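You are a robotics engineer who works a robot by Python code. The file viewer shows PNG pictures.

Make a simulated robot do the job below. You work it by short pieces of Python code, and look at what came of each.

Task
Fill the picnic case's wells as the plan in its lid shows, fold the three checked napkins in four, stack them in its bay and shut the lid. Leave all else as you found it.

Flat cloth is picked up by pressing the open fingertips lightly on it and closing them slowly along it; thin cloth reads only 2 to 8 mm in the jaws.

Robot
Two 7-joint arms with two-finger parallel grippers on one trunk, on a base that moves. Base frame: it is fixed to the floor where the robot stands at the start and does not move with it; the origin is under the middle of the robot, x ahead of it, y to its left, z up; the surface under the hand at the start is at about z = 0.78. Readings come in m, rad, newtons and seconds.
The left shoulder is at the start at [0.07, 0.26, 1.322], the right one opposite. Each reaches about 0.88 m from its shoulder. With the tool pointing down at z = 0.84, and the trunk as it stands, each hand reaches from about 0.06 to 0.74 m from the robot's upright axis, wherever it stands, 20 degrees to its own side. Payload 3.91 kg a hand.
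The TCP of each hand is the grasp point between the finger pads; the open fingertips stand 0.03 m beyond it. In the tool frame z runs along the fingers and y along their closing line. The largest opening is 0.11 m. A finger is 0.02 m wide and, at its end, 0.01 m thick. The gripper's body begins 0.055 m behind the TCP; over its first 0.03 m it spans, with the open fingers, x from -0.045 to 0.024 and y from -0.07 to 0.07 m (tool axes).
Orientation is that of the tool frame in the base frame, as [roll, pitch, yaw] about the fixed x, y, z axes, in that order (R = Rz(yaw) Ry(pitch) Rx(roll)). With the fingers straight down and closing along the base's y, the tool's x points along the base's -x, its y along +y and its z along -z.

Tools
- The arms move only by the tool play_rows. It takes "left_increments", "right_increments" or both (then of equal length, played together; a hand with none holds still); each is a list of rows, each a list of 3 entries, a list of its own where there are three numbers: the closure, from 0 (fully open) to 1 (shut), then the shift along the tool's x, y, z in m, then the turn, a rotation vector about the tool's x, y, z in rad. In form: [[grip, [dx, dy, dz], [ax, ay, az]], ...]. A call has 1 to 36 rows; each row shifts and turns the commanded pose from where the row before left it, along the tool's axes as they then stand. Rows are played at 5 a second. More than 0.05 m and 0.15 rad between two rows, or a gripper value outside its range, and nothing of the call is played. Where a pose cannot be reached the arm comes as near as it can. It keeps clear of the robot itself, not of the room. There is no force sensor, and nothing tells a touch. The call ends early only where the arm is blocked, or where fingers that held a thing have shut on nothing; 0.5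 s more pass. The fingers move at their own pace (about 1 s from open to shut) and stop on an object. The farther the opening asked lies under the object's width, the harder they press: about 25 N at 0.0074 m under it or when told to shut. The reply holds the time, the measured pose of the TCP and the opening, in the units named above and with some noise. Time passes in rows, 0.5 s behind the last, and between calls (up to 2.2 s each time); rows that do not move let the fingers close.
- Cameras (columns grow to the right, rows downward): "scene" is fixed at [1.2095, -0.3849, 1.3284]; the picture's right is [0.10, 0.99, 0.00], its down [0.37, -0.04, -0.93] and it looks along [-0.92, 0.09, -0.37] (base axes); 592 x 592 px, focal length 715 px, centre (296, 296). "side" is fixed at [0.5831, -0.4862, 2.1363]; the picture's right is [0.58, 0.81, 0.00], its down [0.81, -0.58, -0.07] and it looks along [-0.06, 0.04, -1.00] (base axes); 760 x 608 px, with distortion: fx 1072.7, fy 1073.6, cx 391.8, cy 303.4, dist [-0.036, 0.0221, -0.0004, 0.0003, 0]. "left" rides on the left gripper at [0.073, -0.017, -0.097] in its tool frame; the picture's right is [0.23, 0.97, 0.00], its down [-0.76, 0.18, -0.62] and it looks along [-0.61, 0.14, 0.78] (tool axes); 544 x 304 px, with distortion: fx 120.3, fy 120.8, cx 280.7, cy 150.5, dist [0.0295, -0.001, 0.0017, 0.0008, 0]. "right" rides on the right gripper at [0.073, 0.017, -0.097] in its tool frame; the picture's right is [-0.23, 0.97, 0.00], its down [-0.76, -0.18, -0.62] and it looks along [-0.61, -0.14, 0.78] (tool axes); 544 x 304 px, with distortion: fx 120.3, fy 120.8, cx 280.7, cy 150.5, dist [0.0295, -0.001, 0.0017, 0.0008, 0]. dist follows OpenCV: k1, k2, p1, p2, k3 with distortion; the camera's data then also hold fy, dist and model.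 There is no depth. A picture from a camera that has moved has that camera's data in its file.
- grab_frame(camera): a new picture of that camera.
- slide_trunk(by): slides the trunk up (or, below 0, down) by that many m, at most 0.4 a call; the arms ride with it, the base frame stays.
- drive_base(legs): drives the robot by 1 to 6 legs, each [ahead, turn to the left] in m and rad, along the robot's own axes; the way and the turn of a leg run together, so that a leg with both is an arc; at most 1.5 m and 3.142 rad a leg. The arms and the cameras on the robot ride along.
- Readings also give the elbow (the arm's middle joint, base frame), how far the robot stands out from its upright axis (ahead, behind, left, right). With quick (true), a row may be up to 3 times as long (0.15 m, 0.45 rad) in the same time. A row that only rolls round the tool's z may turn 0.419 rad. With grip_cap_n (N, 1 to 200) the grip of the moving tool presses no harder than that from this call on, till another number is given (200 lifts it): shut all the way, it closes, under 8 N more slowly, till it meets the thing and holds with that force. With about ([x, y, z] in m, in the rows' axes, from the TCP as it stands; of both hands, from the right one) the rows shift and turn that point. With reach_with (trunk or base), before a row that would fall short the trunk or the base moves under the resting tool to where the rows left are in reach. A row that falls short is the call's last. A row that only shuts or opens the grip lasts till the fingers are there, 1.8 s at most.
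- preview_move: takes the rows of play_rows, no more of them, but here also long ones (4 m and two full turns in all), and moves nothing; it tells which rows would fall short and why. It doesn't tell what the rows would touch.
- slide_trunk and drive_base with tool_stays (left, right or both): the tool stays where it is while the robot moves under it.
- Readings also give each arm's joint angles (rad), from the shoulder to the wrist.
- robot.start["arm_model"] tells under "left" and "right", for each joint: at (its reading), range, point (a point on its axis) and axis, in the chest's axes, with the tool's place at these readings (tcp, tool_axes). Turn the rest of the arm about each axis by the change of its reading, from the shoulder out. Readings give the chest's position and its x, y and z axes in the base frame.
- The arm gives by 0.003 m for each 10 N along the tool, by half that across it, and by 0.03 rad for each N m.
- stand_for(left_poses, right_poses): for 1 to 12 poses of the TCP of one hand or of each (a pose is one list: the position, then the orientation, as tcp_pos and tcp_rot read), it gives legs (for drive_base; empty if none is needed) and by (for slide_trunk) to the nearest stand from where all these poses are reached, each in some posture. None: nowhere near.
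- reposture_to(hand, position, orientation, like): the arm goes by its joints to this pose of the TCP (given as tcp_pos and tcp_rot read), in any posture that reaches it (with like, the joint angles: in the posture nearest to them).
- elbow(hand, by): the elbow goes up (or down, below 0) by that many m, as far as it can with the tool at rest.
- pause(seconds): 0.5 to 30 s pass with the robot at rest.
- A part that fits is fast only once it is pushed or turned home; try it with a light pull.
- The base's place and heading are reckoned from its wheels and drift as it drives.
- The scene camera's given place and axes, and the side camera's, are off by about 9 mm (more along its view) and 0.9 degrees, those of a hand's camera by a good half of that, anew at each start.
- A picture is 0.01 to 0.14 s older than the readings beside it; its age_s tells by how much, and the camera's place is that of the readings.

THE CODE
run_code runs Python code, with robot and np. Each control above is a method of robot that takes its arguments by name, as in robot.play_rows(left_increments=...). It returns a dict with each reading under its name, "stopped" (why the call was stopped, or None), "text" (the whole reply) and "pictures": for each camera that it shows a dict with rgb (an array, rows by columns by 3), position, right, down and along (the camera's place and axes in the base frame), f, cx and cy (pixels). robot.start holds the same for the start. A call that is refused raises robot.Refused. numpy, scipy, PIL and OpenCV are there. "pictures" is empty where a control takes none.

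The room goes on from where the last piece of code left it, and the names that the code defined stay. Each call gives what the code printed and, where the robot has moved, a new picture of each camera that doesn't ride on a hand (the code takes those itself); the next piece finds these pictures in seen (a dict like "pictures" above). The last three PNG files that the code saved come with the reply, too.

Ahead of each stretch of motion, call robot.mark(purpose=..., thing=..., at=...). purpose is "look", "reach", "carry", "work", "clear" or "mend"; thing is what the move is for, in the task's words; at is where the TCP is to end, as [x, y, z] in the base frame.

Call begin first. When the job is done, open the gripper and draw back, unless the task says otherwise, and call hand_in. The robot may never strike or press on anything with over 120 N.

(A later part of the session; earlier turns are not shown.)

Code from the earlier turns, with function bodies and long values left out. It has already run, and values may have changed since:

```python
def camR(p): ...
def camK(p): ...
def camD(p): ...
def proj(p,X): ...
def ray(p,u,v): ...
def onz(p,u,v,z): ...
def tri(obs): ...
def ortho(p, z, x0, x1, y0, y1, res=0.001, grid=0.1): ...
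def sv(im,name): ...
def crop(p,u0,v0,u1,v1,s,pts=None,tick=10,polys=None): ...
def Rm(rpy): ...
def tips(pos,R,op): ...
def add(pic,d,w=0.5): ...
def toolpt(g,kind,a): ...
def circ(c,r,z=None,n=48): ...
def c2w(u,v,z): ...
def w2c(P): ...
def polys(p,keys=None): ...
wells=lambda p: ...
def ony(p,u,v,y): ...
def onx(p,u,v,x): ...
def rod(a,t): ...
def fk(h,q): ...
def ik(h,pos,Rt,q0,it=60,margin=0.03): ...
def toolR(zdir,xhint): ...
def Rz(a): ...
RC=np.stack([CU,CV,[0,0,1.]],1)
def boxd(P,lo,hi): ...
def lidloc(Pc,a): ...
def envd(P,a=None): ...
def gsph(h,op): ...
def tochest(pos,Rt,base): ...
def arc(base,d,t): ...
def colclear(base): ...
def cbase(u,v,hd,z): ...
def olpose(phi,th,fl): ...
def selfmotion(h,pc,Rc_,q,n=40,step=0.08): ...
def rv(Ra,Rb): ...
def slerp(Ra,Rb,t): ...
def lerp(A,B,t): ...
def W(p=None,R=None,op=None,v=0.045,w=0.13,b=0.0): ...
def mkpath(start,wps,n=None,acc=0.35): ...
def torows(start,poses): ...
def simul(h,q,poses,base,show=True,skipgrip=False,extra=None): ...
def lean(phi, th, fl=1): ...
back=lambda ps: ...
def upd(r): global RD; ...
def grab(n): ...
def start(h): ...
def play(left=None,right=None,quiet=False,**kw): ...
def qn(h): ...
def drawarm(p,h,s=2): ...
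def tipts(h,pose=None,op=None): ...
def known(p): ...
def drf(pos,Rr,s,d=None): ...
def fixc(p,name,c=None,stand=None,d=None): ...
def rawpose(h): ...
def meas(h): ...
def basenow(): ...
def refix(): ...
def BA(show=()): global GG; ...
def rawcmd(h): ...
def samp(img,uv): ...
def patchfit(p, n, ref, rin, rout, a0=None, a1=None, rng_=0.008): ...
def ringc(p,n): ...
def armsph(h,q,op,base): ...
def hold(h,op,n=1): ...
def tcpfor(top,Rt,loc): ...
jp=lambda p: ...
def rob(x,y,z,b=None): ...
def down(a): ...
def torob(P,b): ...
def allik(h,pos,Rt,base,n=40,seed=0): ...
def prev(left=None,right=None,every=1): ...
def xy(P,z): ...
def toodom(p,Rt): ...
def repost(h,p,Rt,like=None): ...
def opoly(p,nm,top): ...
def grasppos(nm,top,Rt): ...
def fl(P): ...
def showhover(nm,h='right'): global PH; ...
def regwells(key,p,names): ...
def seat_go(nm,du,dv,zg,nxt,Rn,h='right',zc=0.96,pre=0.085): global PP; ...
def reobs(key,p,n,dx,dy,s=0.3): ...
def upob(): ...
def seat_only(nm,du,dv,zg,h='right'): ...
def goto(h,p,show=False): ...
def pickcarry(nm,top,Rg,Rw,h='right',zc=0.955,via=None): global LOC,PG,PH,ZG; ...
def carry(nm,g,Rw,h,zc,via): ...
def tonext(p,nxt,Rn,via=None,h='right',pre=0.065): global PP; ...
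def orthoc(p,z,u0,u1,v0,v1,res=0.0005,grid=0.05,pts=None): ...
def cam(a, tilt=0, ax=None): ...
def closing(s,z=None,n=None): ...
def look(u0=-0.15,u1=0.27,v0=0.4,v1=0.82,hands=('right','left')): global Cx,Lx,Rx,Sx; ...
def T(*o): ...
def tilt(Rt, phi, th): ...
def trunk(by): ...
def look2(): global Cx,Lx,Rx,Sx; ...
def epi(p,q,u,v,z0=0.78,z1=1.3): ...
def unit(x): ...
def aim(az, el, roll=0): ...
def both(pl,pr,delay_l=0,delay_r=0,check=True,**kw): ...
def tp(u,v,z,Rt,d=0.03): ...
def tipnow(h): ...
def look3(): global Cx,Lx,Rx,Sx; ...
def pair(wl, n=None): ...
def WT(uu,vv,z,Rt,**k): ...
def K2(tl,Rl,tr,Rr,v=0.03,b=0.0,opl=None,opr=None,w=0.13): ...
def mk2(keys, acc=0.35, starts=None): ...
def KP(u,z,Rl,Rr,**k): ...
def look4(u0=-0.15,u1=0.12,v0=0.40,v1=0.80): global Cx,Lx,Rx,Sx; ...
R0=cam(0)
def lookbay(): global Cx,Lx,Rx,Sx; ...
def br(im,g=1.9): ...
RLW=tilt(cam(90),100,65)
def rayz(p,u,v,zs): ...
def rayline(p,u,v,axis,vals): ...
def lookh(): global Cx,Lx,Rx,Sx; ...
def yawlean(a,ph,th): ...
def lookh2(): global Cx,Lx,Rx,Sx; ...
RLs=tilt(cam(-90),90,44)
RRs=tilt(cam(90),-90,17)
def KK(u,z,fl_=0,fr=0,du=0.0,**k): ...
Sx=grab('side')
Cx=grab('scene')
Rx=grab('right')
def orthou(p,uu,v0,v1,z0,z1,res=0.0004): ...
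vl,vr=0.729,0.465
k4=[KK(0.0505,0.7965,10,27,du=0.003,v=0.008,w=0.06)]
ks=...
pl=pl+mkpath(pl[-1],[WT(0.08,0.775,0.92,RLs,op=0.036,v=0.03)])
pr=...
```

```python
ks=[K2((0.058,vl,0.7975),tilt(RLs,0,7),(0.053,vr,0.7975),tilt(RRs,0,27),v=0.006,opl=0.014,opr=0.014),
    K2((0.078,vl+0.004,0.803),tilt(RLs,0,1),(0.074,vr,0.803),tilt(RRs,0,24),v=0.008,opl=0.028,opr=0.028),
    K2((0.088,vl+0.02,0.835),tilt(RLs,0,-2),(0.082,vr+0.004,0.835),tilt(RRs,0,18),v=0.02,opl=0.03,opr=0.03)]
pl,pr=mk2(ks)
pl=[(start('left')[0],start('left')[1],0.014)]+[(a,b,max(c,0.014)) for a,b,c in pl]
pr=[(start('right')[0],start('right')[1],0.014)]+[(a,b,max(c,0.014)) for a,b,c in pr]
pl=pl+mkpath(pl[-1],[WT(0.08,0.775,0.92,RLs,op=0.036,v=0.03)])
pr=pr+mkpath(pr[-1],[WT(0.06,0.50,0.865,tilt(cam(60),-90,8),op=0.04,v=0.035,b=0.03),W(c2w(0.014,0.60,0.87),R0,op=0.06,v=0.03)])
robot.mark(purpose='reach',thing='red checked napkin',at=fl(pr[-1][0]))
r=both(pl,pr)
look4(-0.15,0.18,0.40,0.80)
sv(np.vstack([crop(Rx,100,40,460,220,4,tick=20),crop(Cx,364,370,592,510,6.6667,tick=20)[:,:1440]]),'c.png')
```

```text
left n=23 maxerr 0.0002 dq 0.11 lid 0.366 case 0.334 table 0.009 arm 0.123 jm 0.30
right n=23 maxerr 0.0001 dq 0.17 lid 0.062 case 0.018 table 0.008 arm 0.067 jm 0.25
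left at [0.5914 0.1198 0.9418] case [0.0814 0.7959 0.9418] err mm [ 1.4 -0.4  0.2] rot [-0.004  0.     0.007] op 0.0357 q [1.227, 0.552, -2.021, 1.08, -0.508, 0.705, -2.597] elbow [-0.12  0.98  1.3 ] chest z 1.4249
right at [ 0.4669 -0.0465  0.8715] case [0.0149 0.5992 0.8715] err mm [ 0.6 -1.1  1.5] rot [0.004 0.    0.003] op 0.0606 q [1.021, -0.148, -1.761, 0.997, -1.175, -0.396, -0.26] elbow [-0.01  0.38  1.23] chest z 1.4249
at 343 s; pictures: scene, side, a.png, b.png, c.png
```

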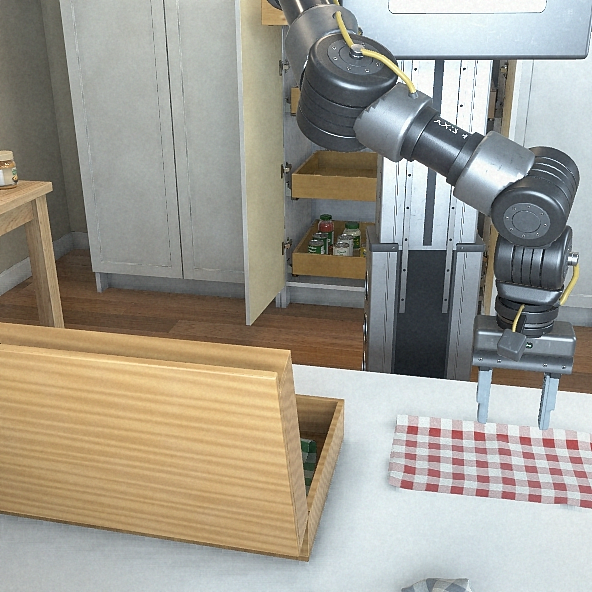

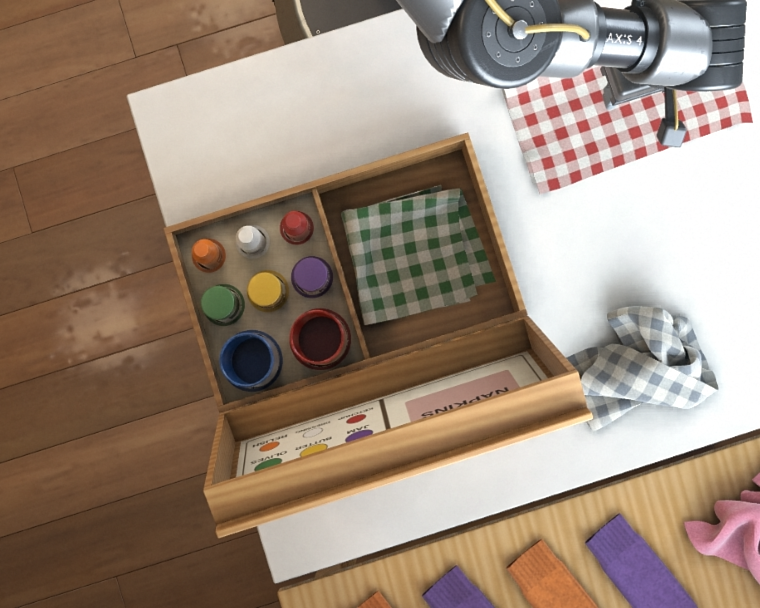

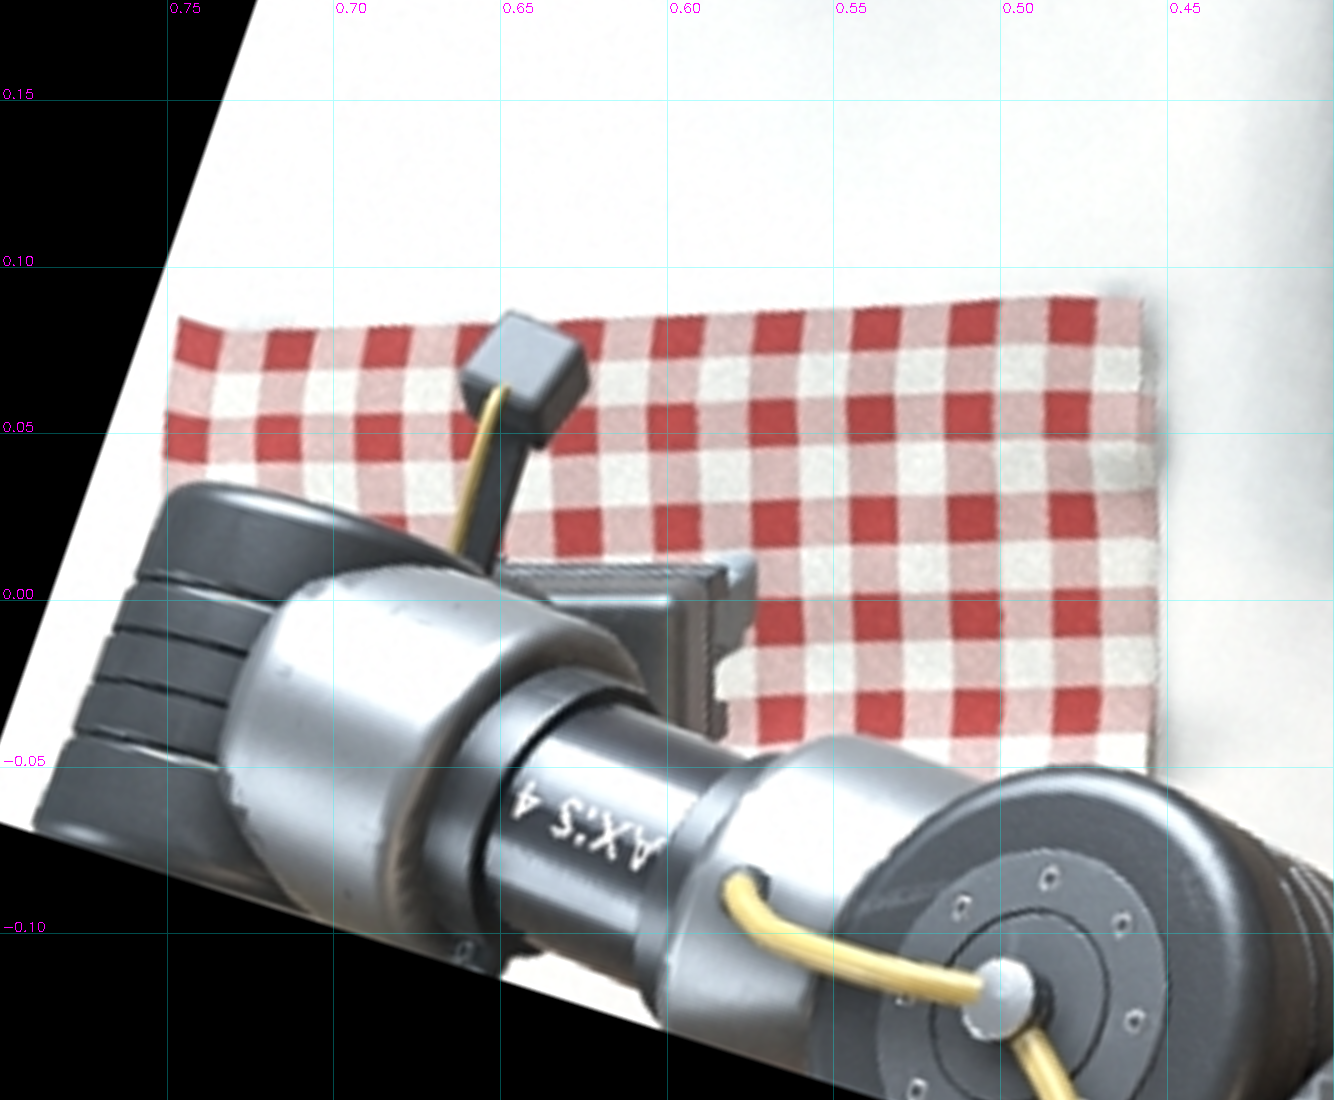

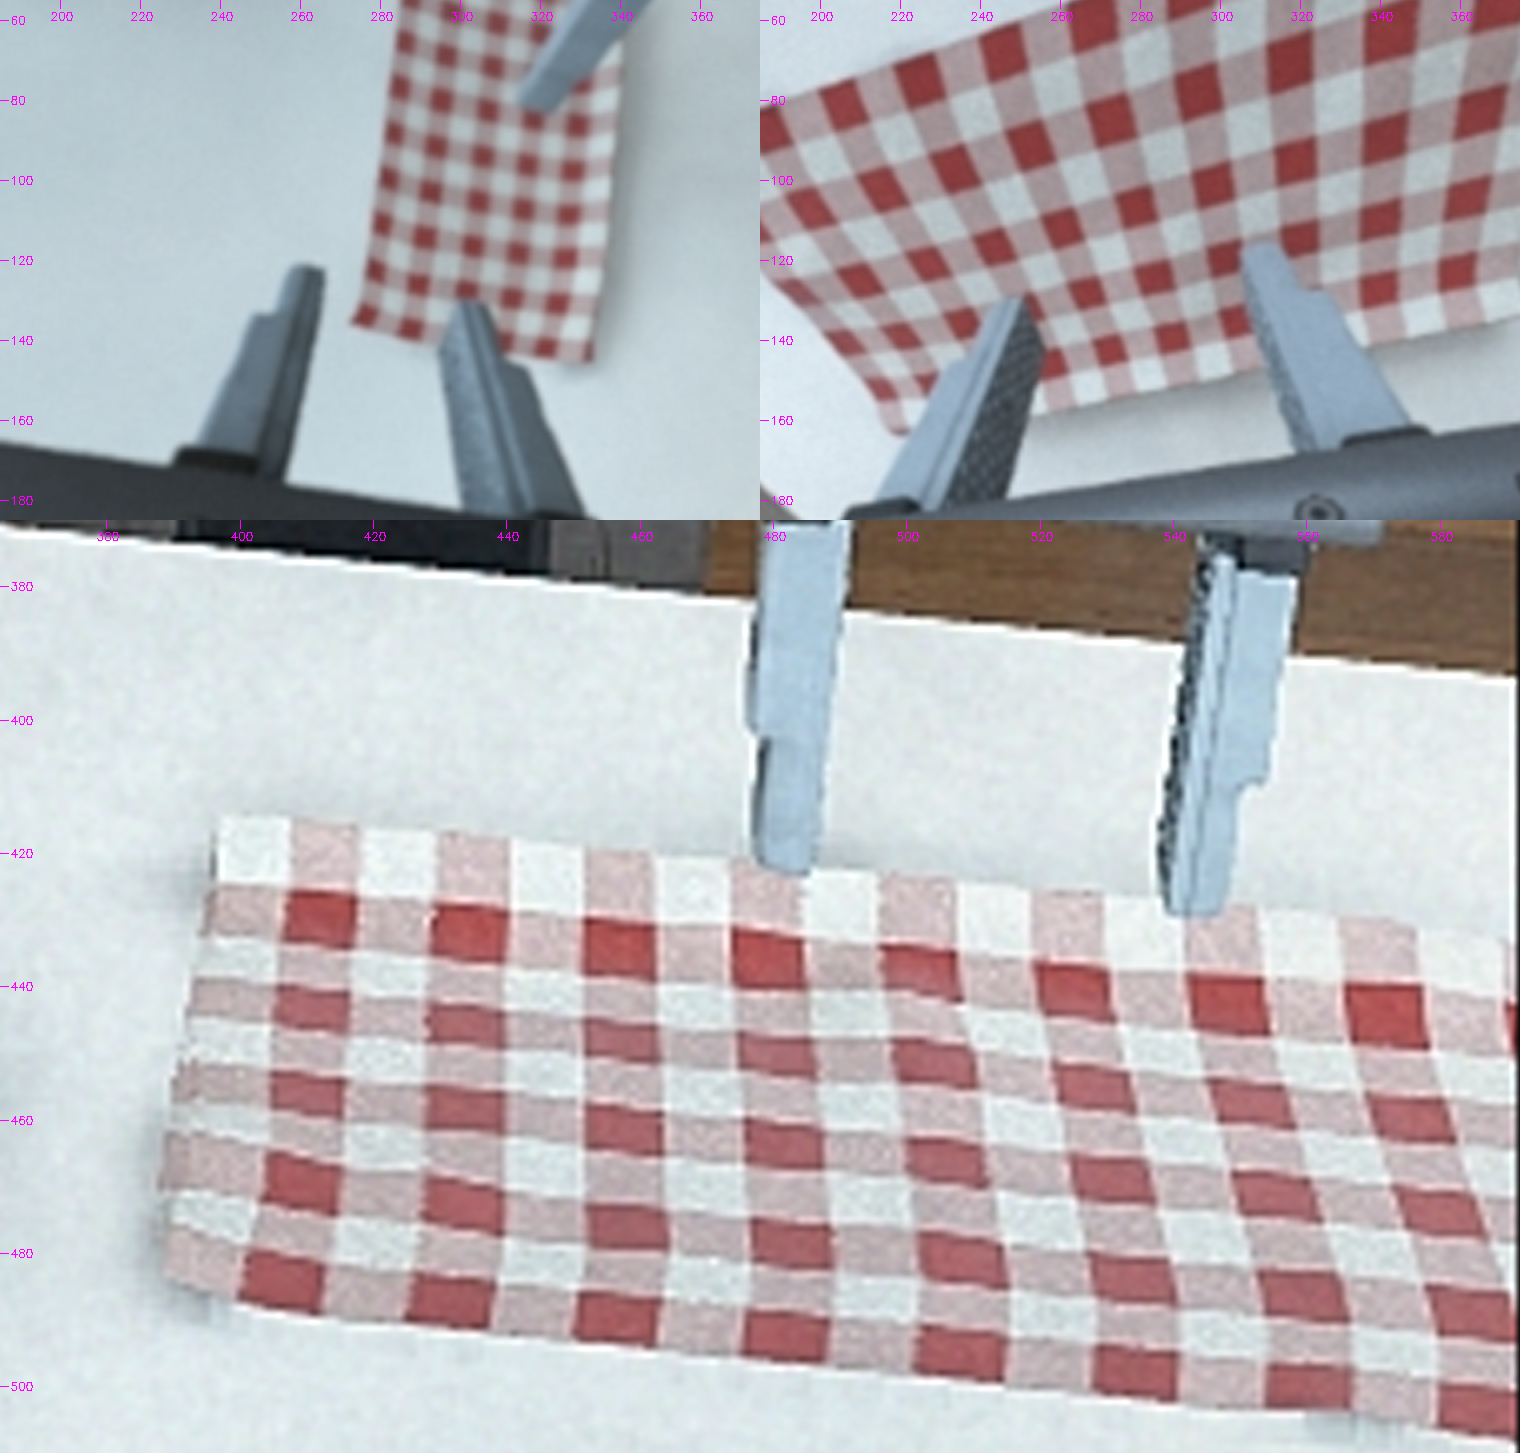

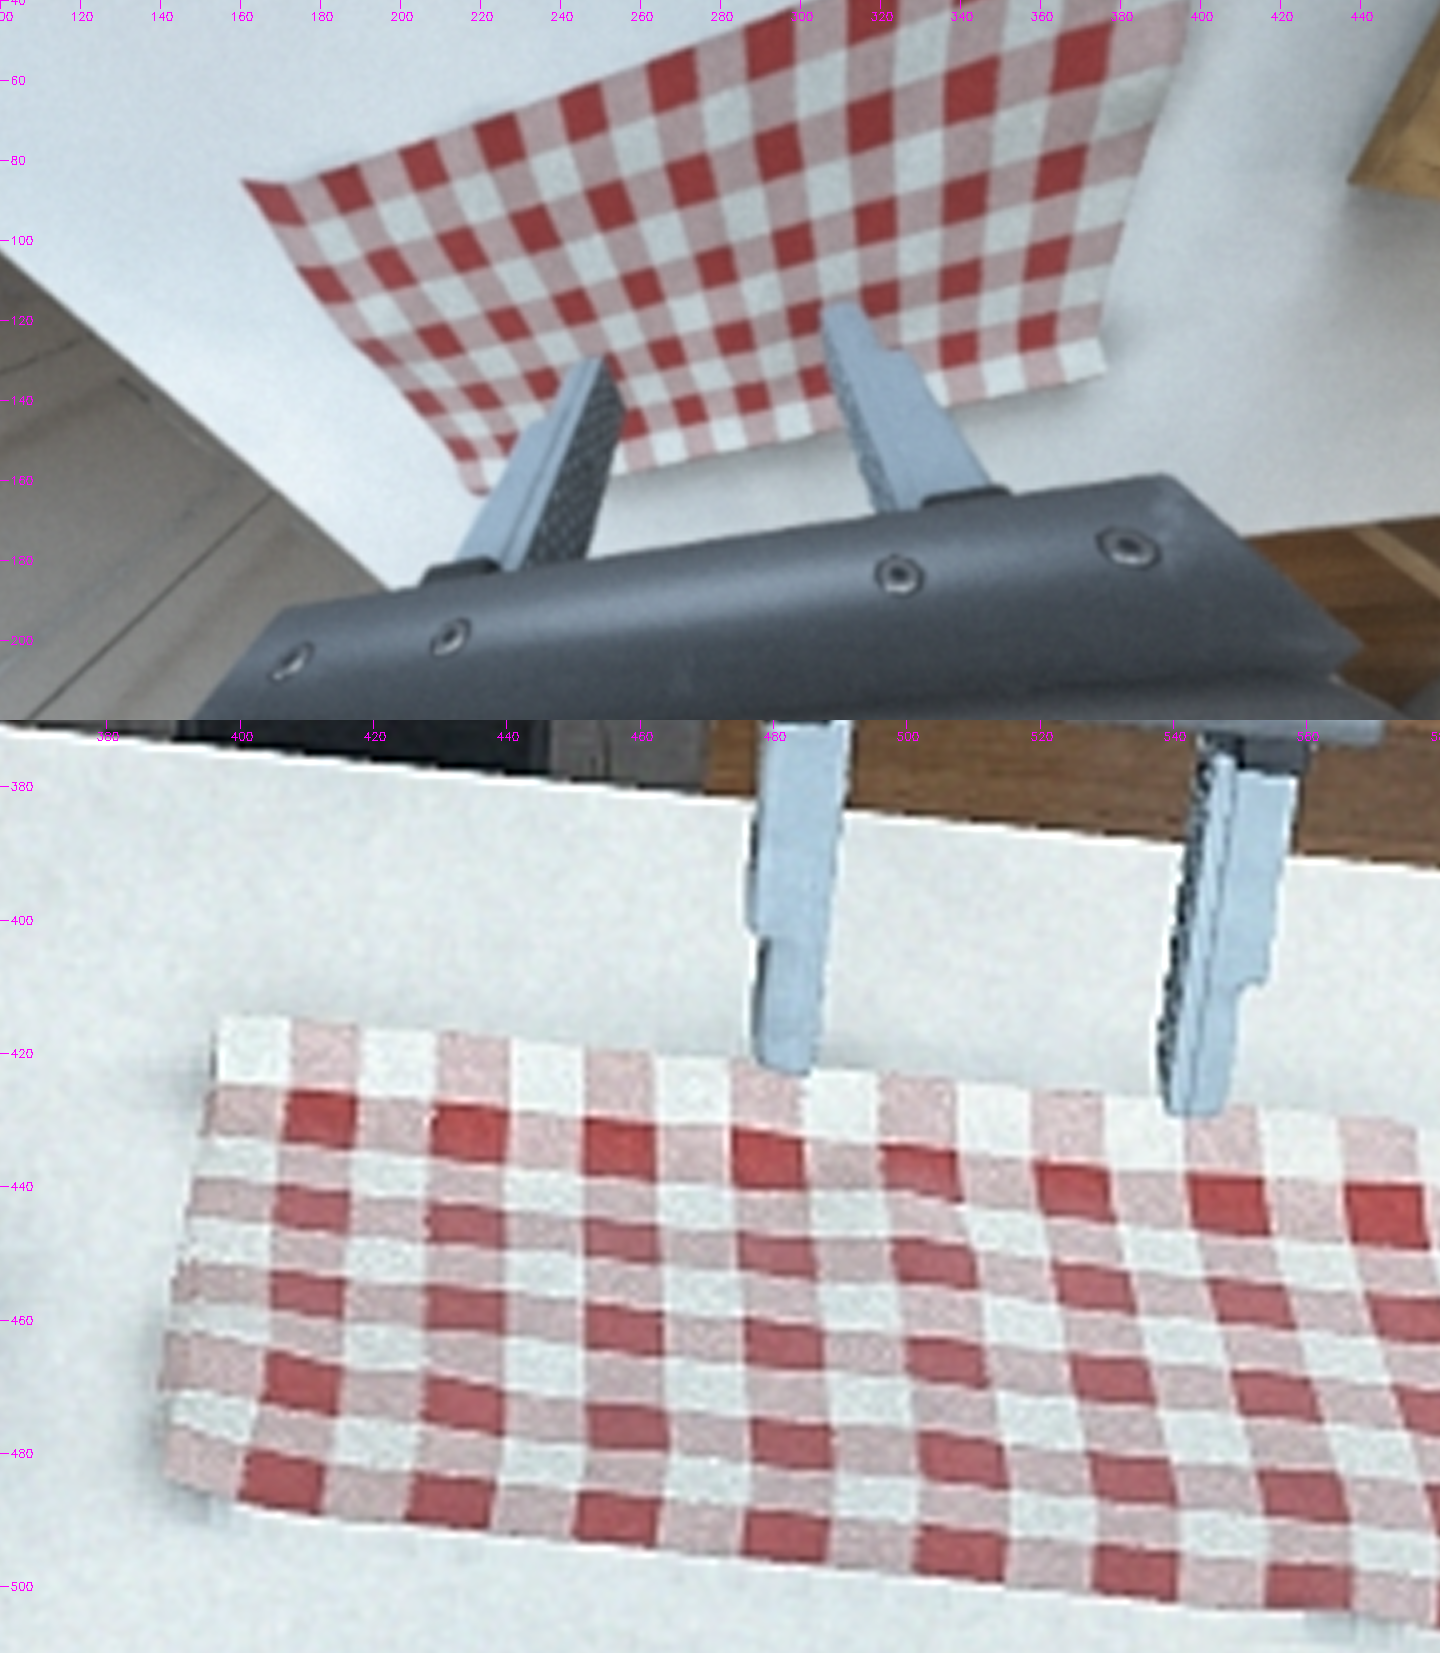

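```python
Rp=cam(1)
P=c2w(0.012,0.603,0.8063)
p=mkpath(start('right'),[W(c2w(0.012,0.603,0.825),Rp,op=0.06,v=0.02,b=0.004),W(P,Rp,op=0.06,v=0.006)])
p+=[(P,Rp,0.06)]+[(P,Rp,o) for o in np.arange(0.055,0.0149,-0.005)]+[(P,Rp,0.0),(P,Rp,0.0)]
robot.mark(purpose='reach',thing='red checked napkin',at=fl(P))
r=goto('right',p)
look4(-0.15,0.18,0.40,0.80)
```

```text
right n=18 maxerr 0.0001 dq 0.09 lid 0.230 case 0.145 table -0.005 arm 0.166 jm 0.14
right at [ 0.4664 -0.0417  0.8115] case [0.0129 0.6036 0.8115] err mm [1.  0.3 5.2] rot [0.006 0.002 0.004] op 0.0113 q [0.923, -0.246, -1.85, 0.686, -1.009, -0.316, -0.463] elbow [-0.04  0.41  1.2 ] chest z 1.4249
at 348 s; pictures: scene, side, a.png, b.png
```

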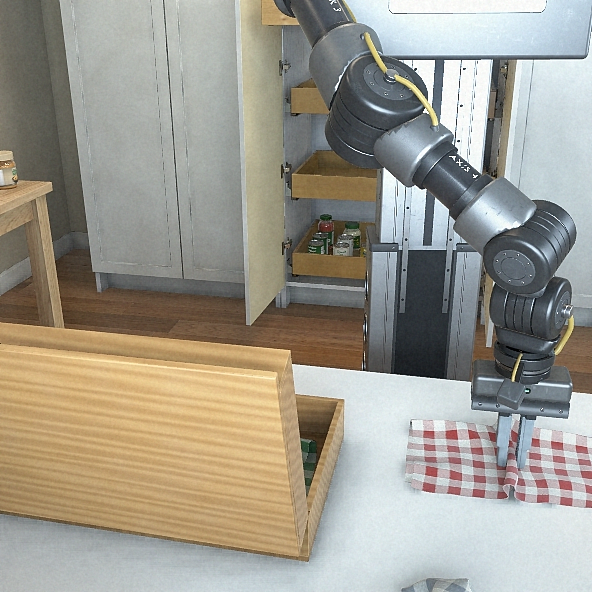

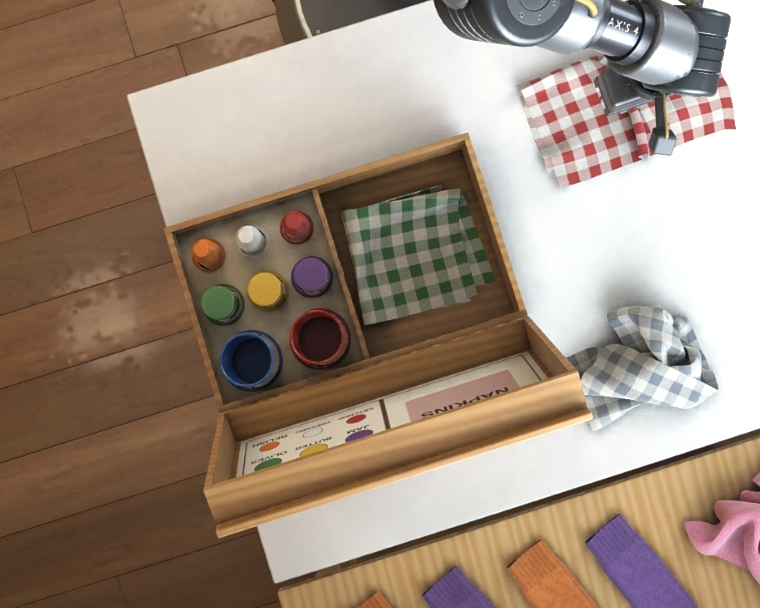

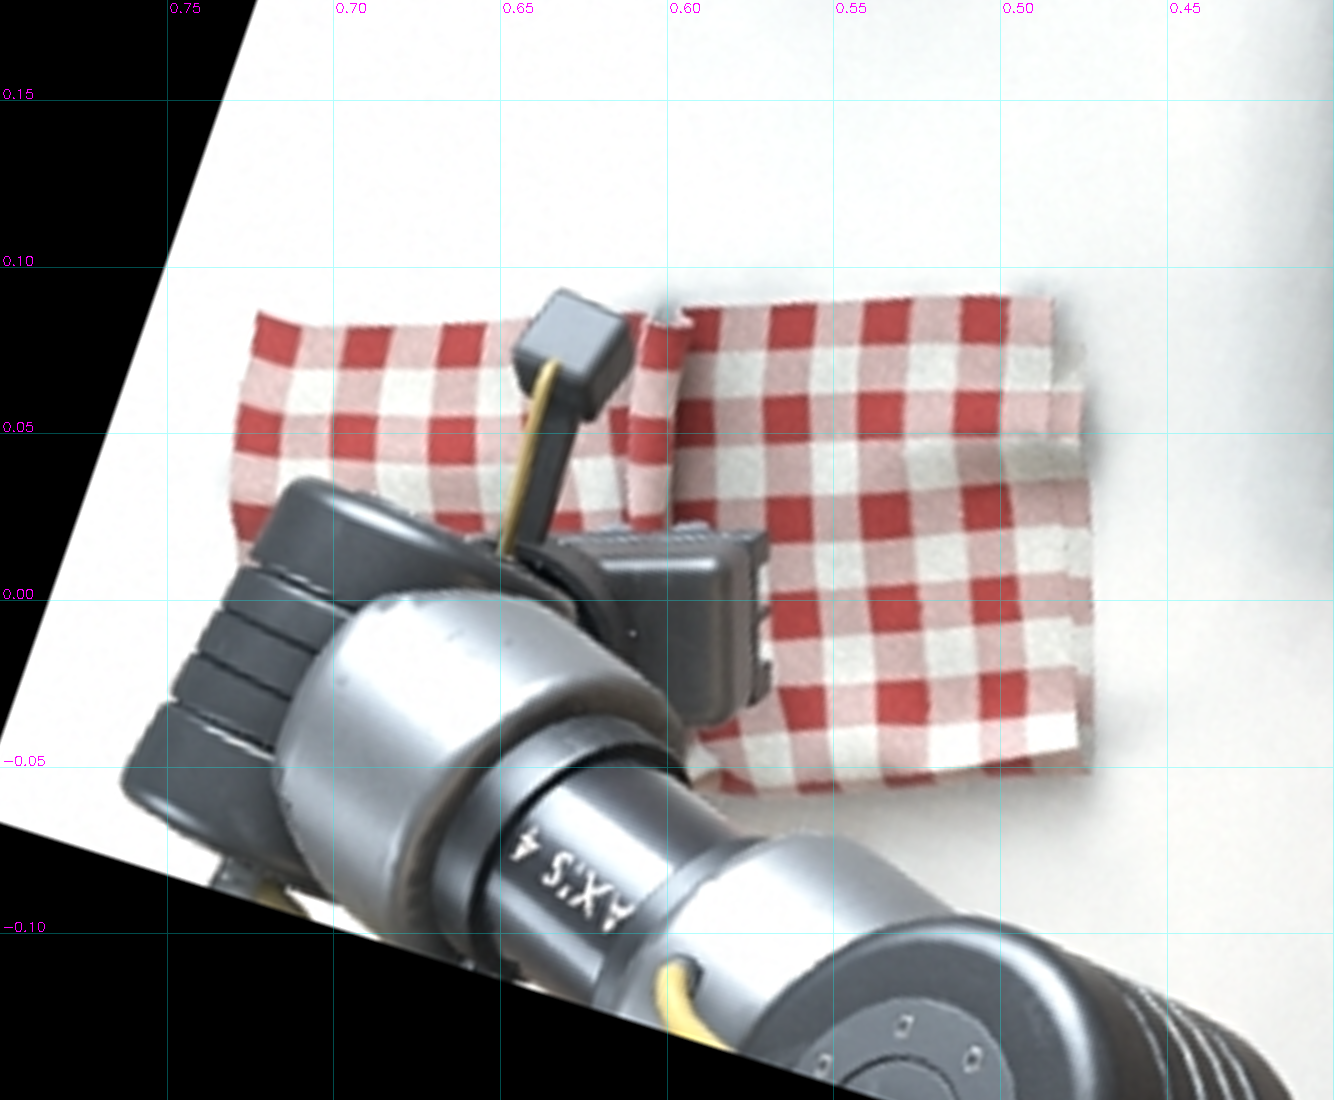

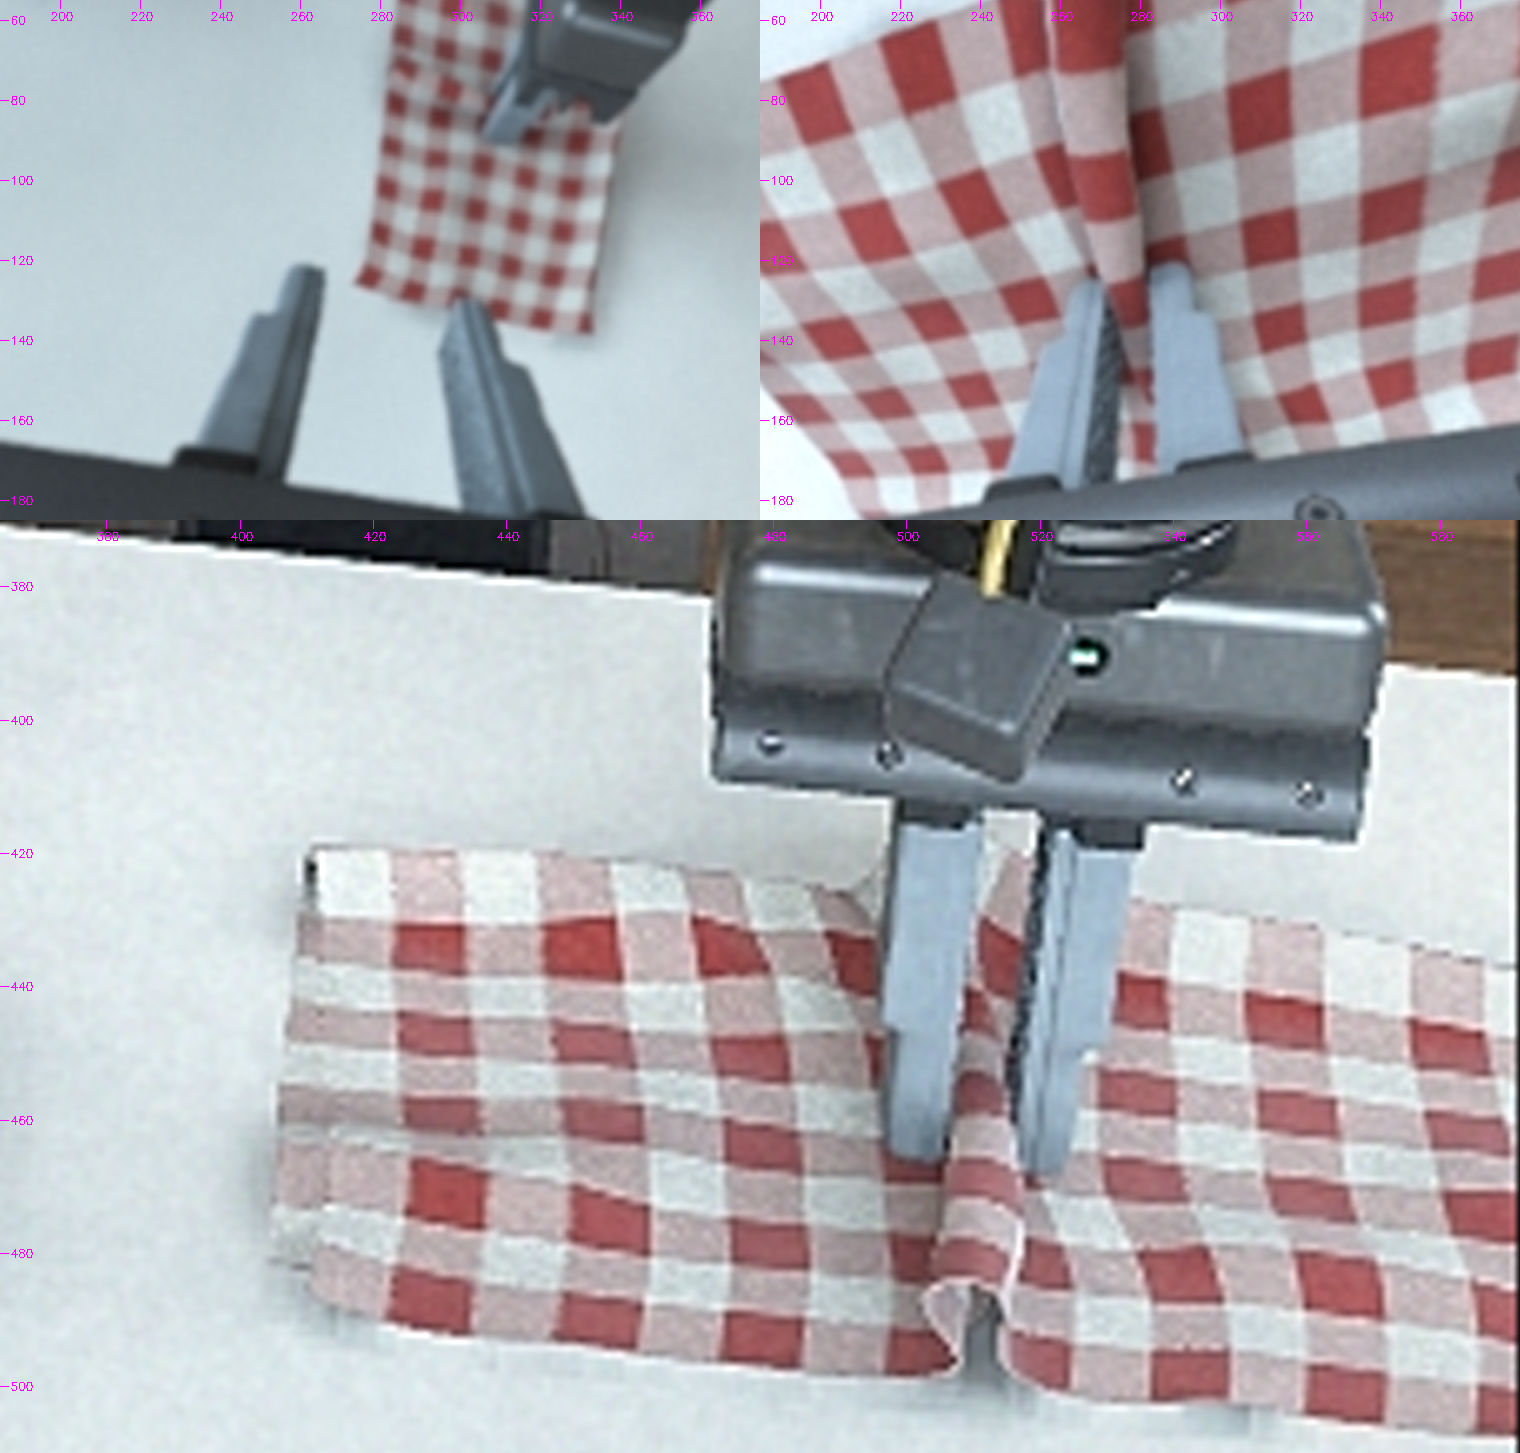

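```python
P2=c2w(0.012,0.603,0.8083)
r=play(right=[(P2,Rp,0.0),(P2,Rp,0.0)])
Rx=grab('right'); sv(crop(Rx,185,55,375,185,5,tick=20),'a.png')
```

```text
right at [ 0.4666 -0.0419  0.8115] case [0.0132 0.6034 0.8115] err mm [1.2 0.1 3.2] rot [0.004 0.    0.004] op 0.011 q [0.923, -0.246, -1.848, 0.689, -1.011, -0.316, -0.463] elbow [-0.04  0.41  1.2 ] chest z 1.4248
at 349 s; pictures: scene, side, a.png
```

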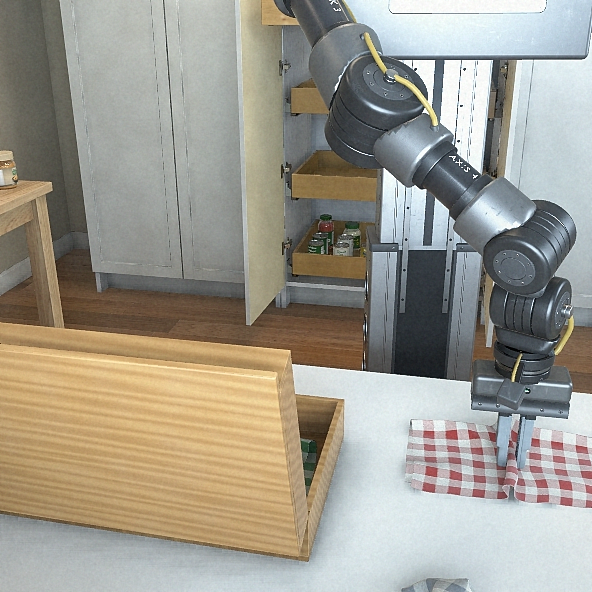

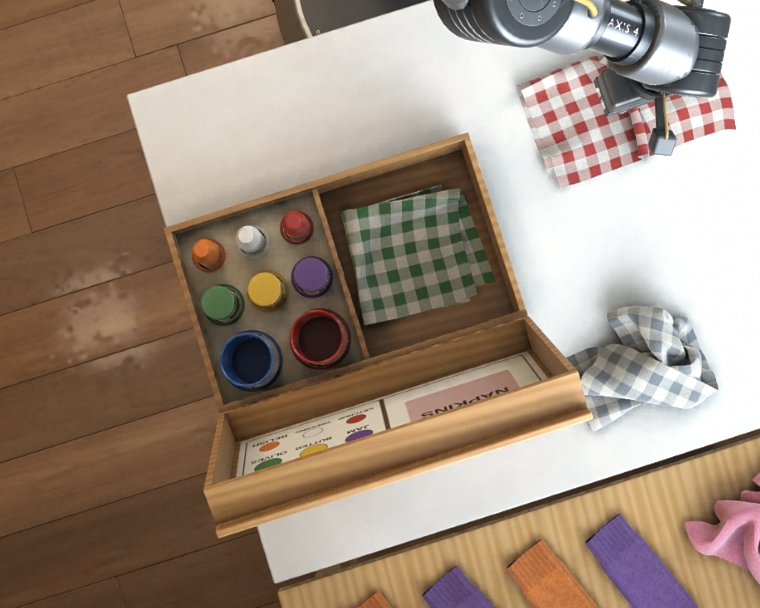

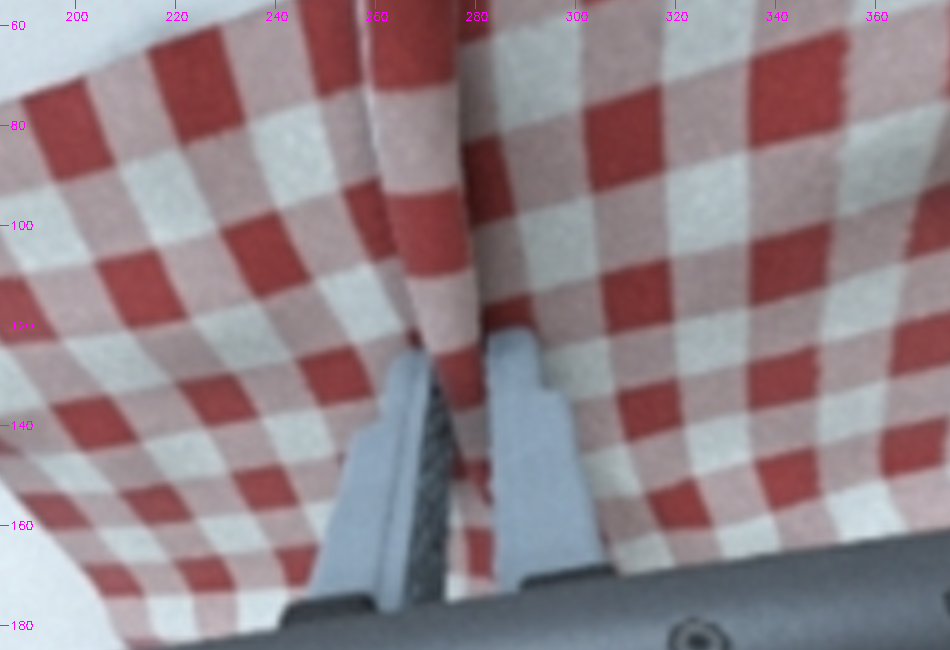

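```python
P2=c2w(0.012,0.603,0.8115)
r=play(right=[(P2,Rp,0.0),(P2,Rp,0.0),(P2,Rp,0.0)],grip_cap_n=60)
Rx=grab('right'); Cx=grab('scene'); sv(np.vstack([crop(Rx,185,55,375,185,5,tick=20),crop(Cx,440,410,559,510,8,tick=20)[:,:950]]),'a.png')
```

```text
right at [ 0.466  -0.0422  0.8136] case [0.0127 0.603  0.8136] err mm [ 0.6 -0.2  2.1] rot [0.004 0.    0.004] op 0.011 q [0.927, -0.241, -1.845, 0.705, -1.018, -0.323, -0.454] elbow [-0.04  0.41  1.2 ] chest z 1.4249
at 349 s; pictures: scene, side, a.png
```

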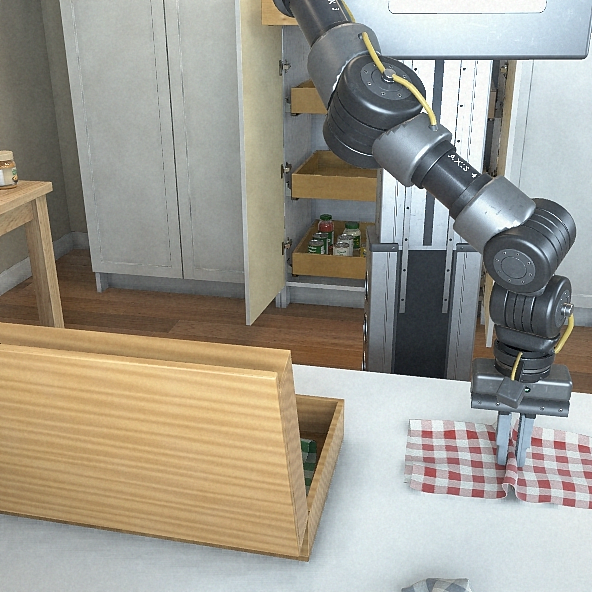

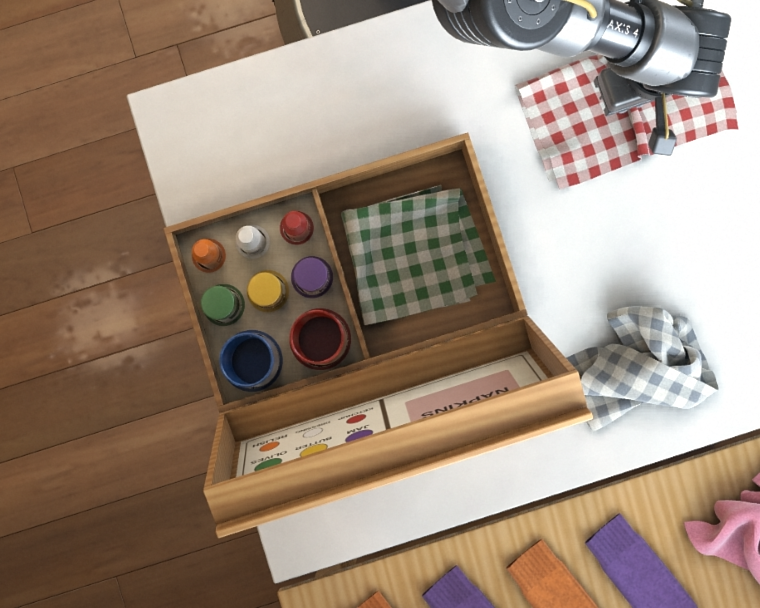

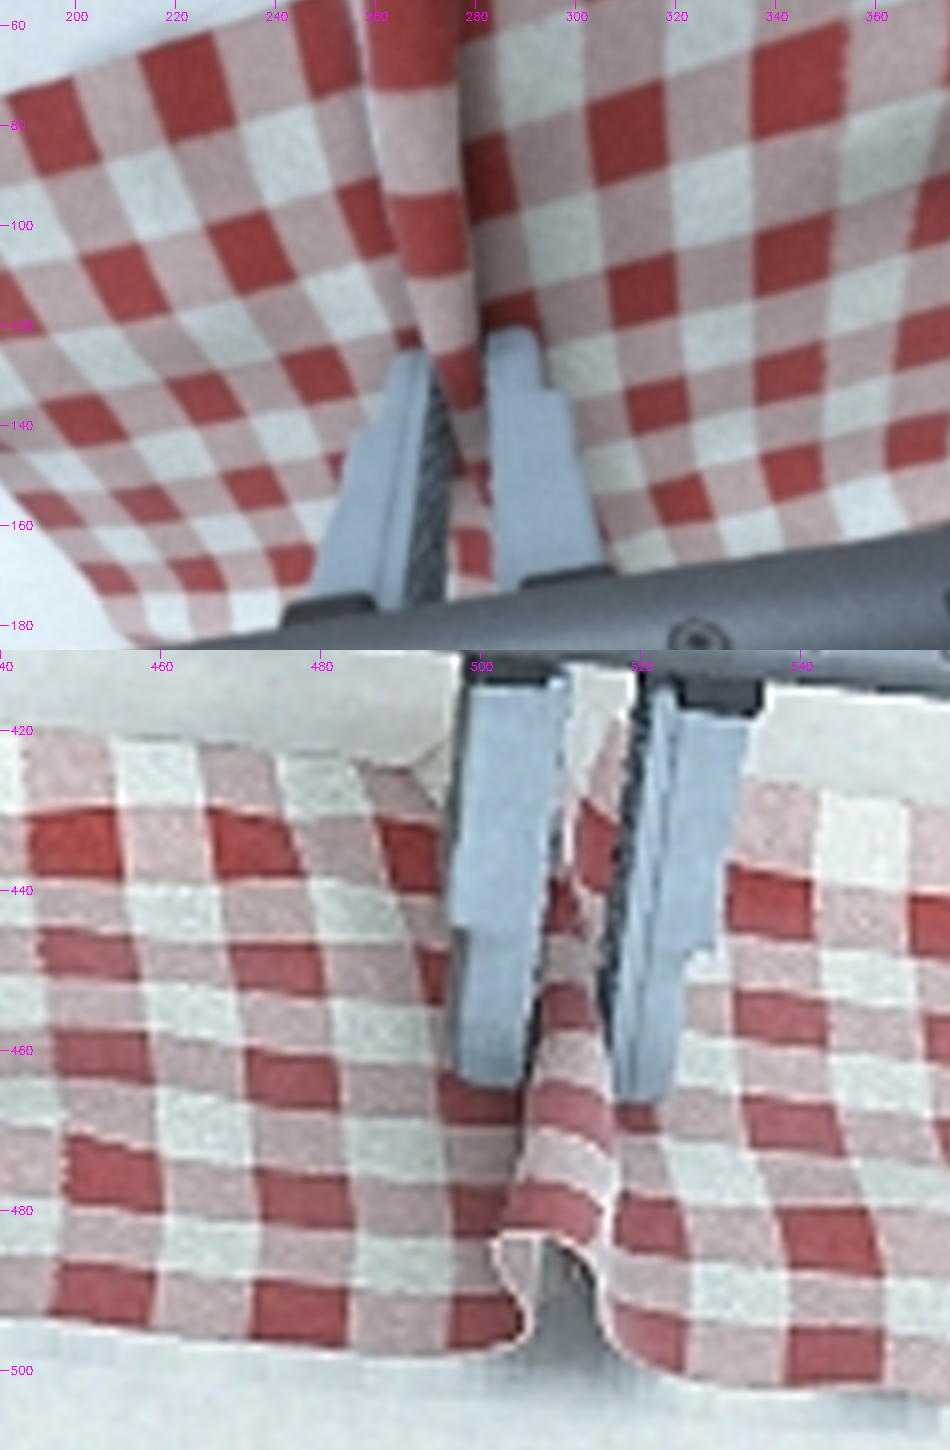

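```python
p=mkpath(start('right'),[W(c2w(0.014,0.603,0.85),Rp,op=0.0,v=0.012)])
robot.mark(purpose='work',thing='red checked napkin',at=fl(p[-1][0]))
r=play(right=p,grip_cap_n=25)
Rx=grab('right'); Cx=grab('scene'); Lx=grab('left'); sv(np.vstack([np.hstack([crop(Rx,185,55,375,185,3,tick=20),crop(Lx,225,25,415,155,3,tick=20)]),crop(Cx,402,380,592,520,6,tick=20)[:,:1140]]),'a.png')
```

```text
right at [ 0.468  -0.0431  0.8521] case [0.0149 0.6027 0.8521] err mm [ 0.7 -0.5  2.1] rot [0.004 0.002 0.004] op 0.011 q [1.004, -0.185, -1.822, 0.904, -1.107, -0.351, -0.316] elbow [-0.01  0.39  1.22] chest z 1.4254
at 350 s; pictures: scene, side, a.png
```

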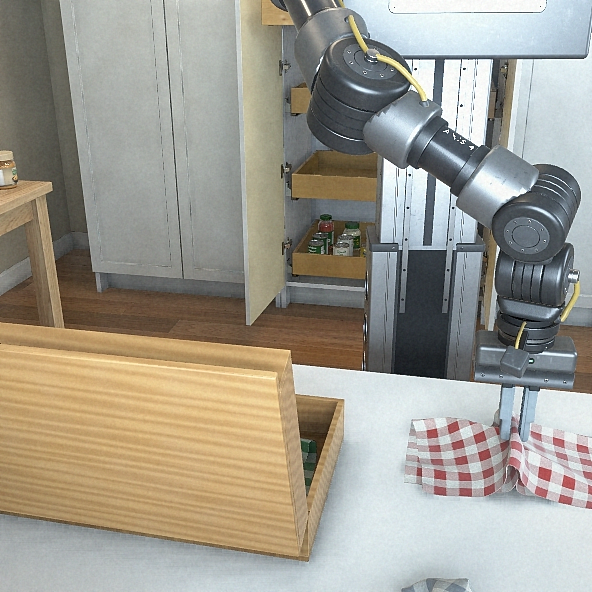

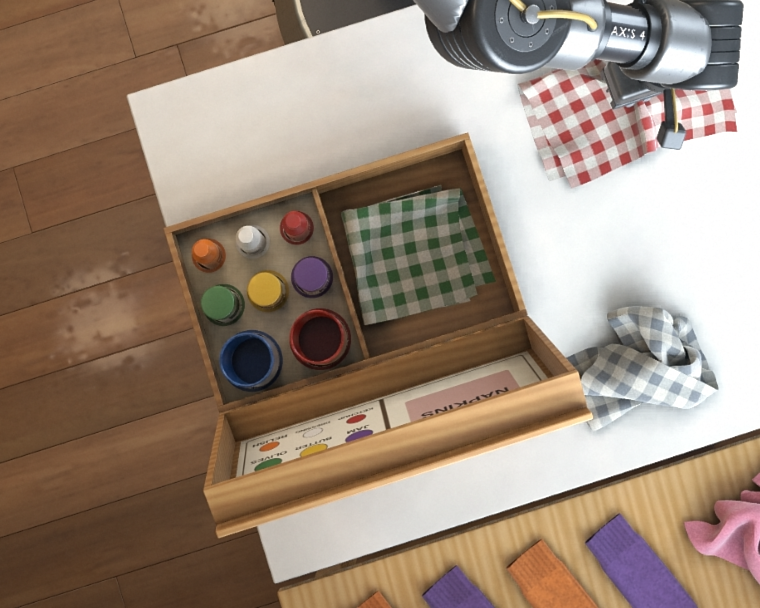

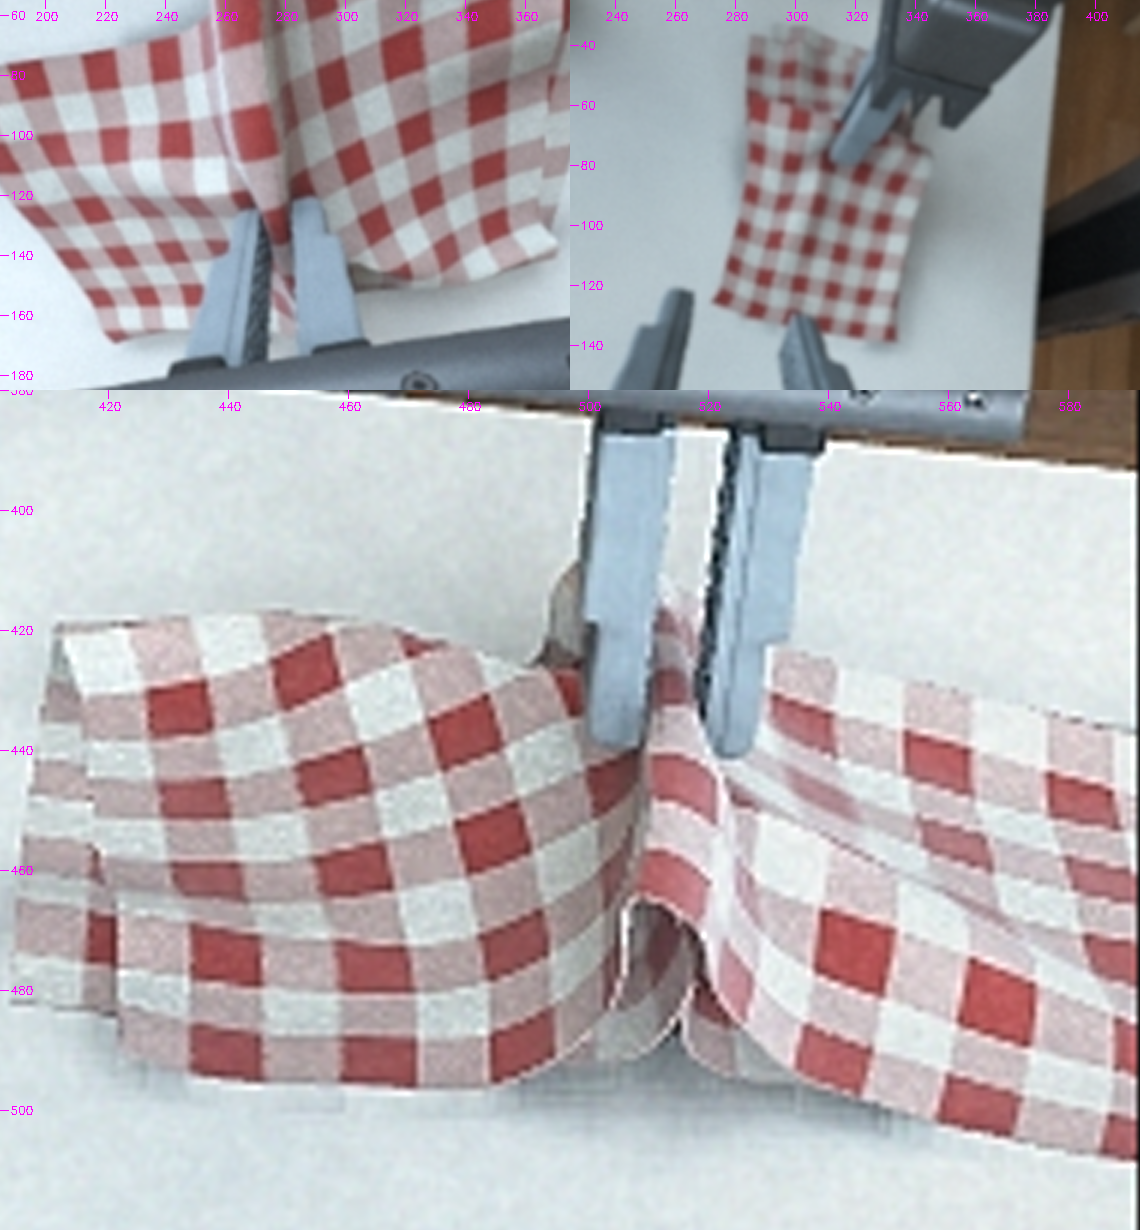

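```python
P=c2w(0.012,0.603,0.8078)
p=mkpath(start('right'),[W(P,Rp,op=0.0,v=0.012)])
p+=[(P,Rp,o) for o in np.arange(0.018,0.0621,0.0073)]
robot.mark(purpose='mend',thing='red checked napkin',at=fl(P))
r=play(right=p)
look4(-0.15,0.18,0.40,0.80)
```

```text
right at [ 0.4664 -0.0417  0.8115] case [0.0129 0.6036 0.8115] err mm [1.  0.3 3.7] rot [-0.     0.    -0.002] op 0.0612 q [0.93, -0.257, -1.881, 0.679, -1.005, -0.286, -0.449] elbow [-0.04  0.41  1.2 ] chest z 1.4254
at 353 s; pictures: scene, side, a.png, b.png
```

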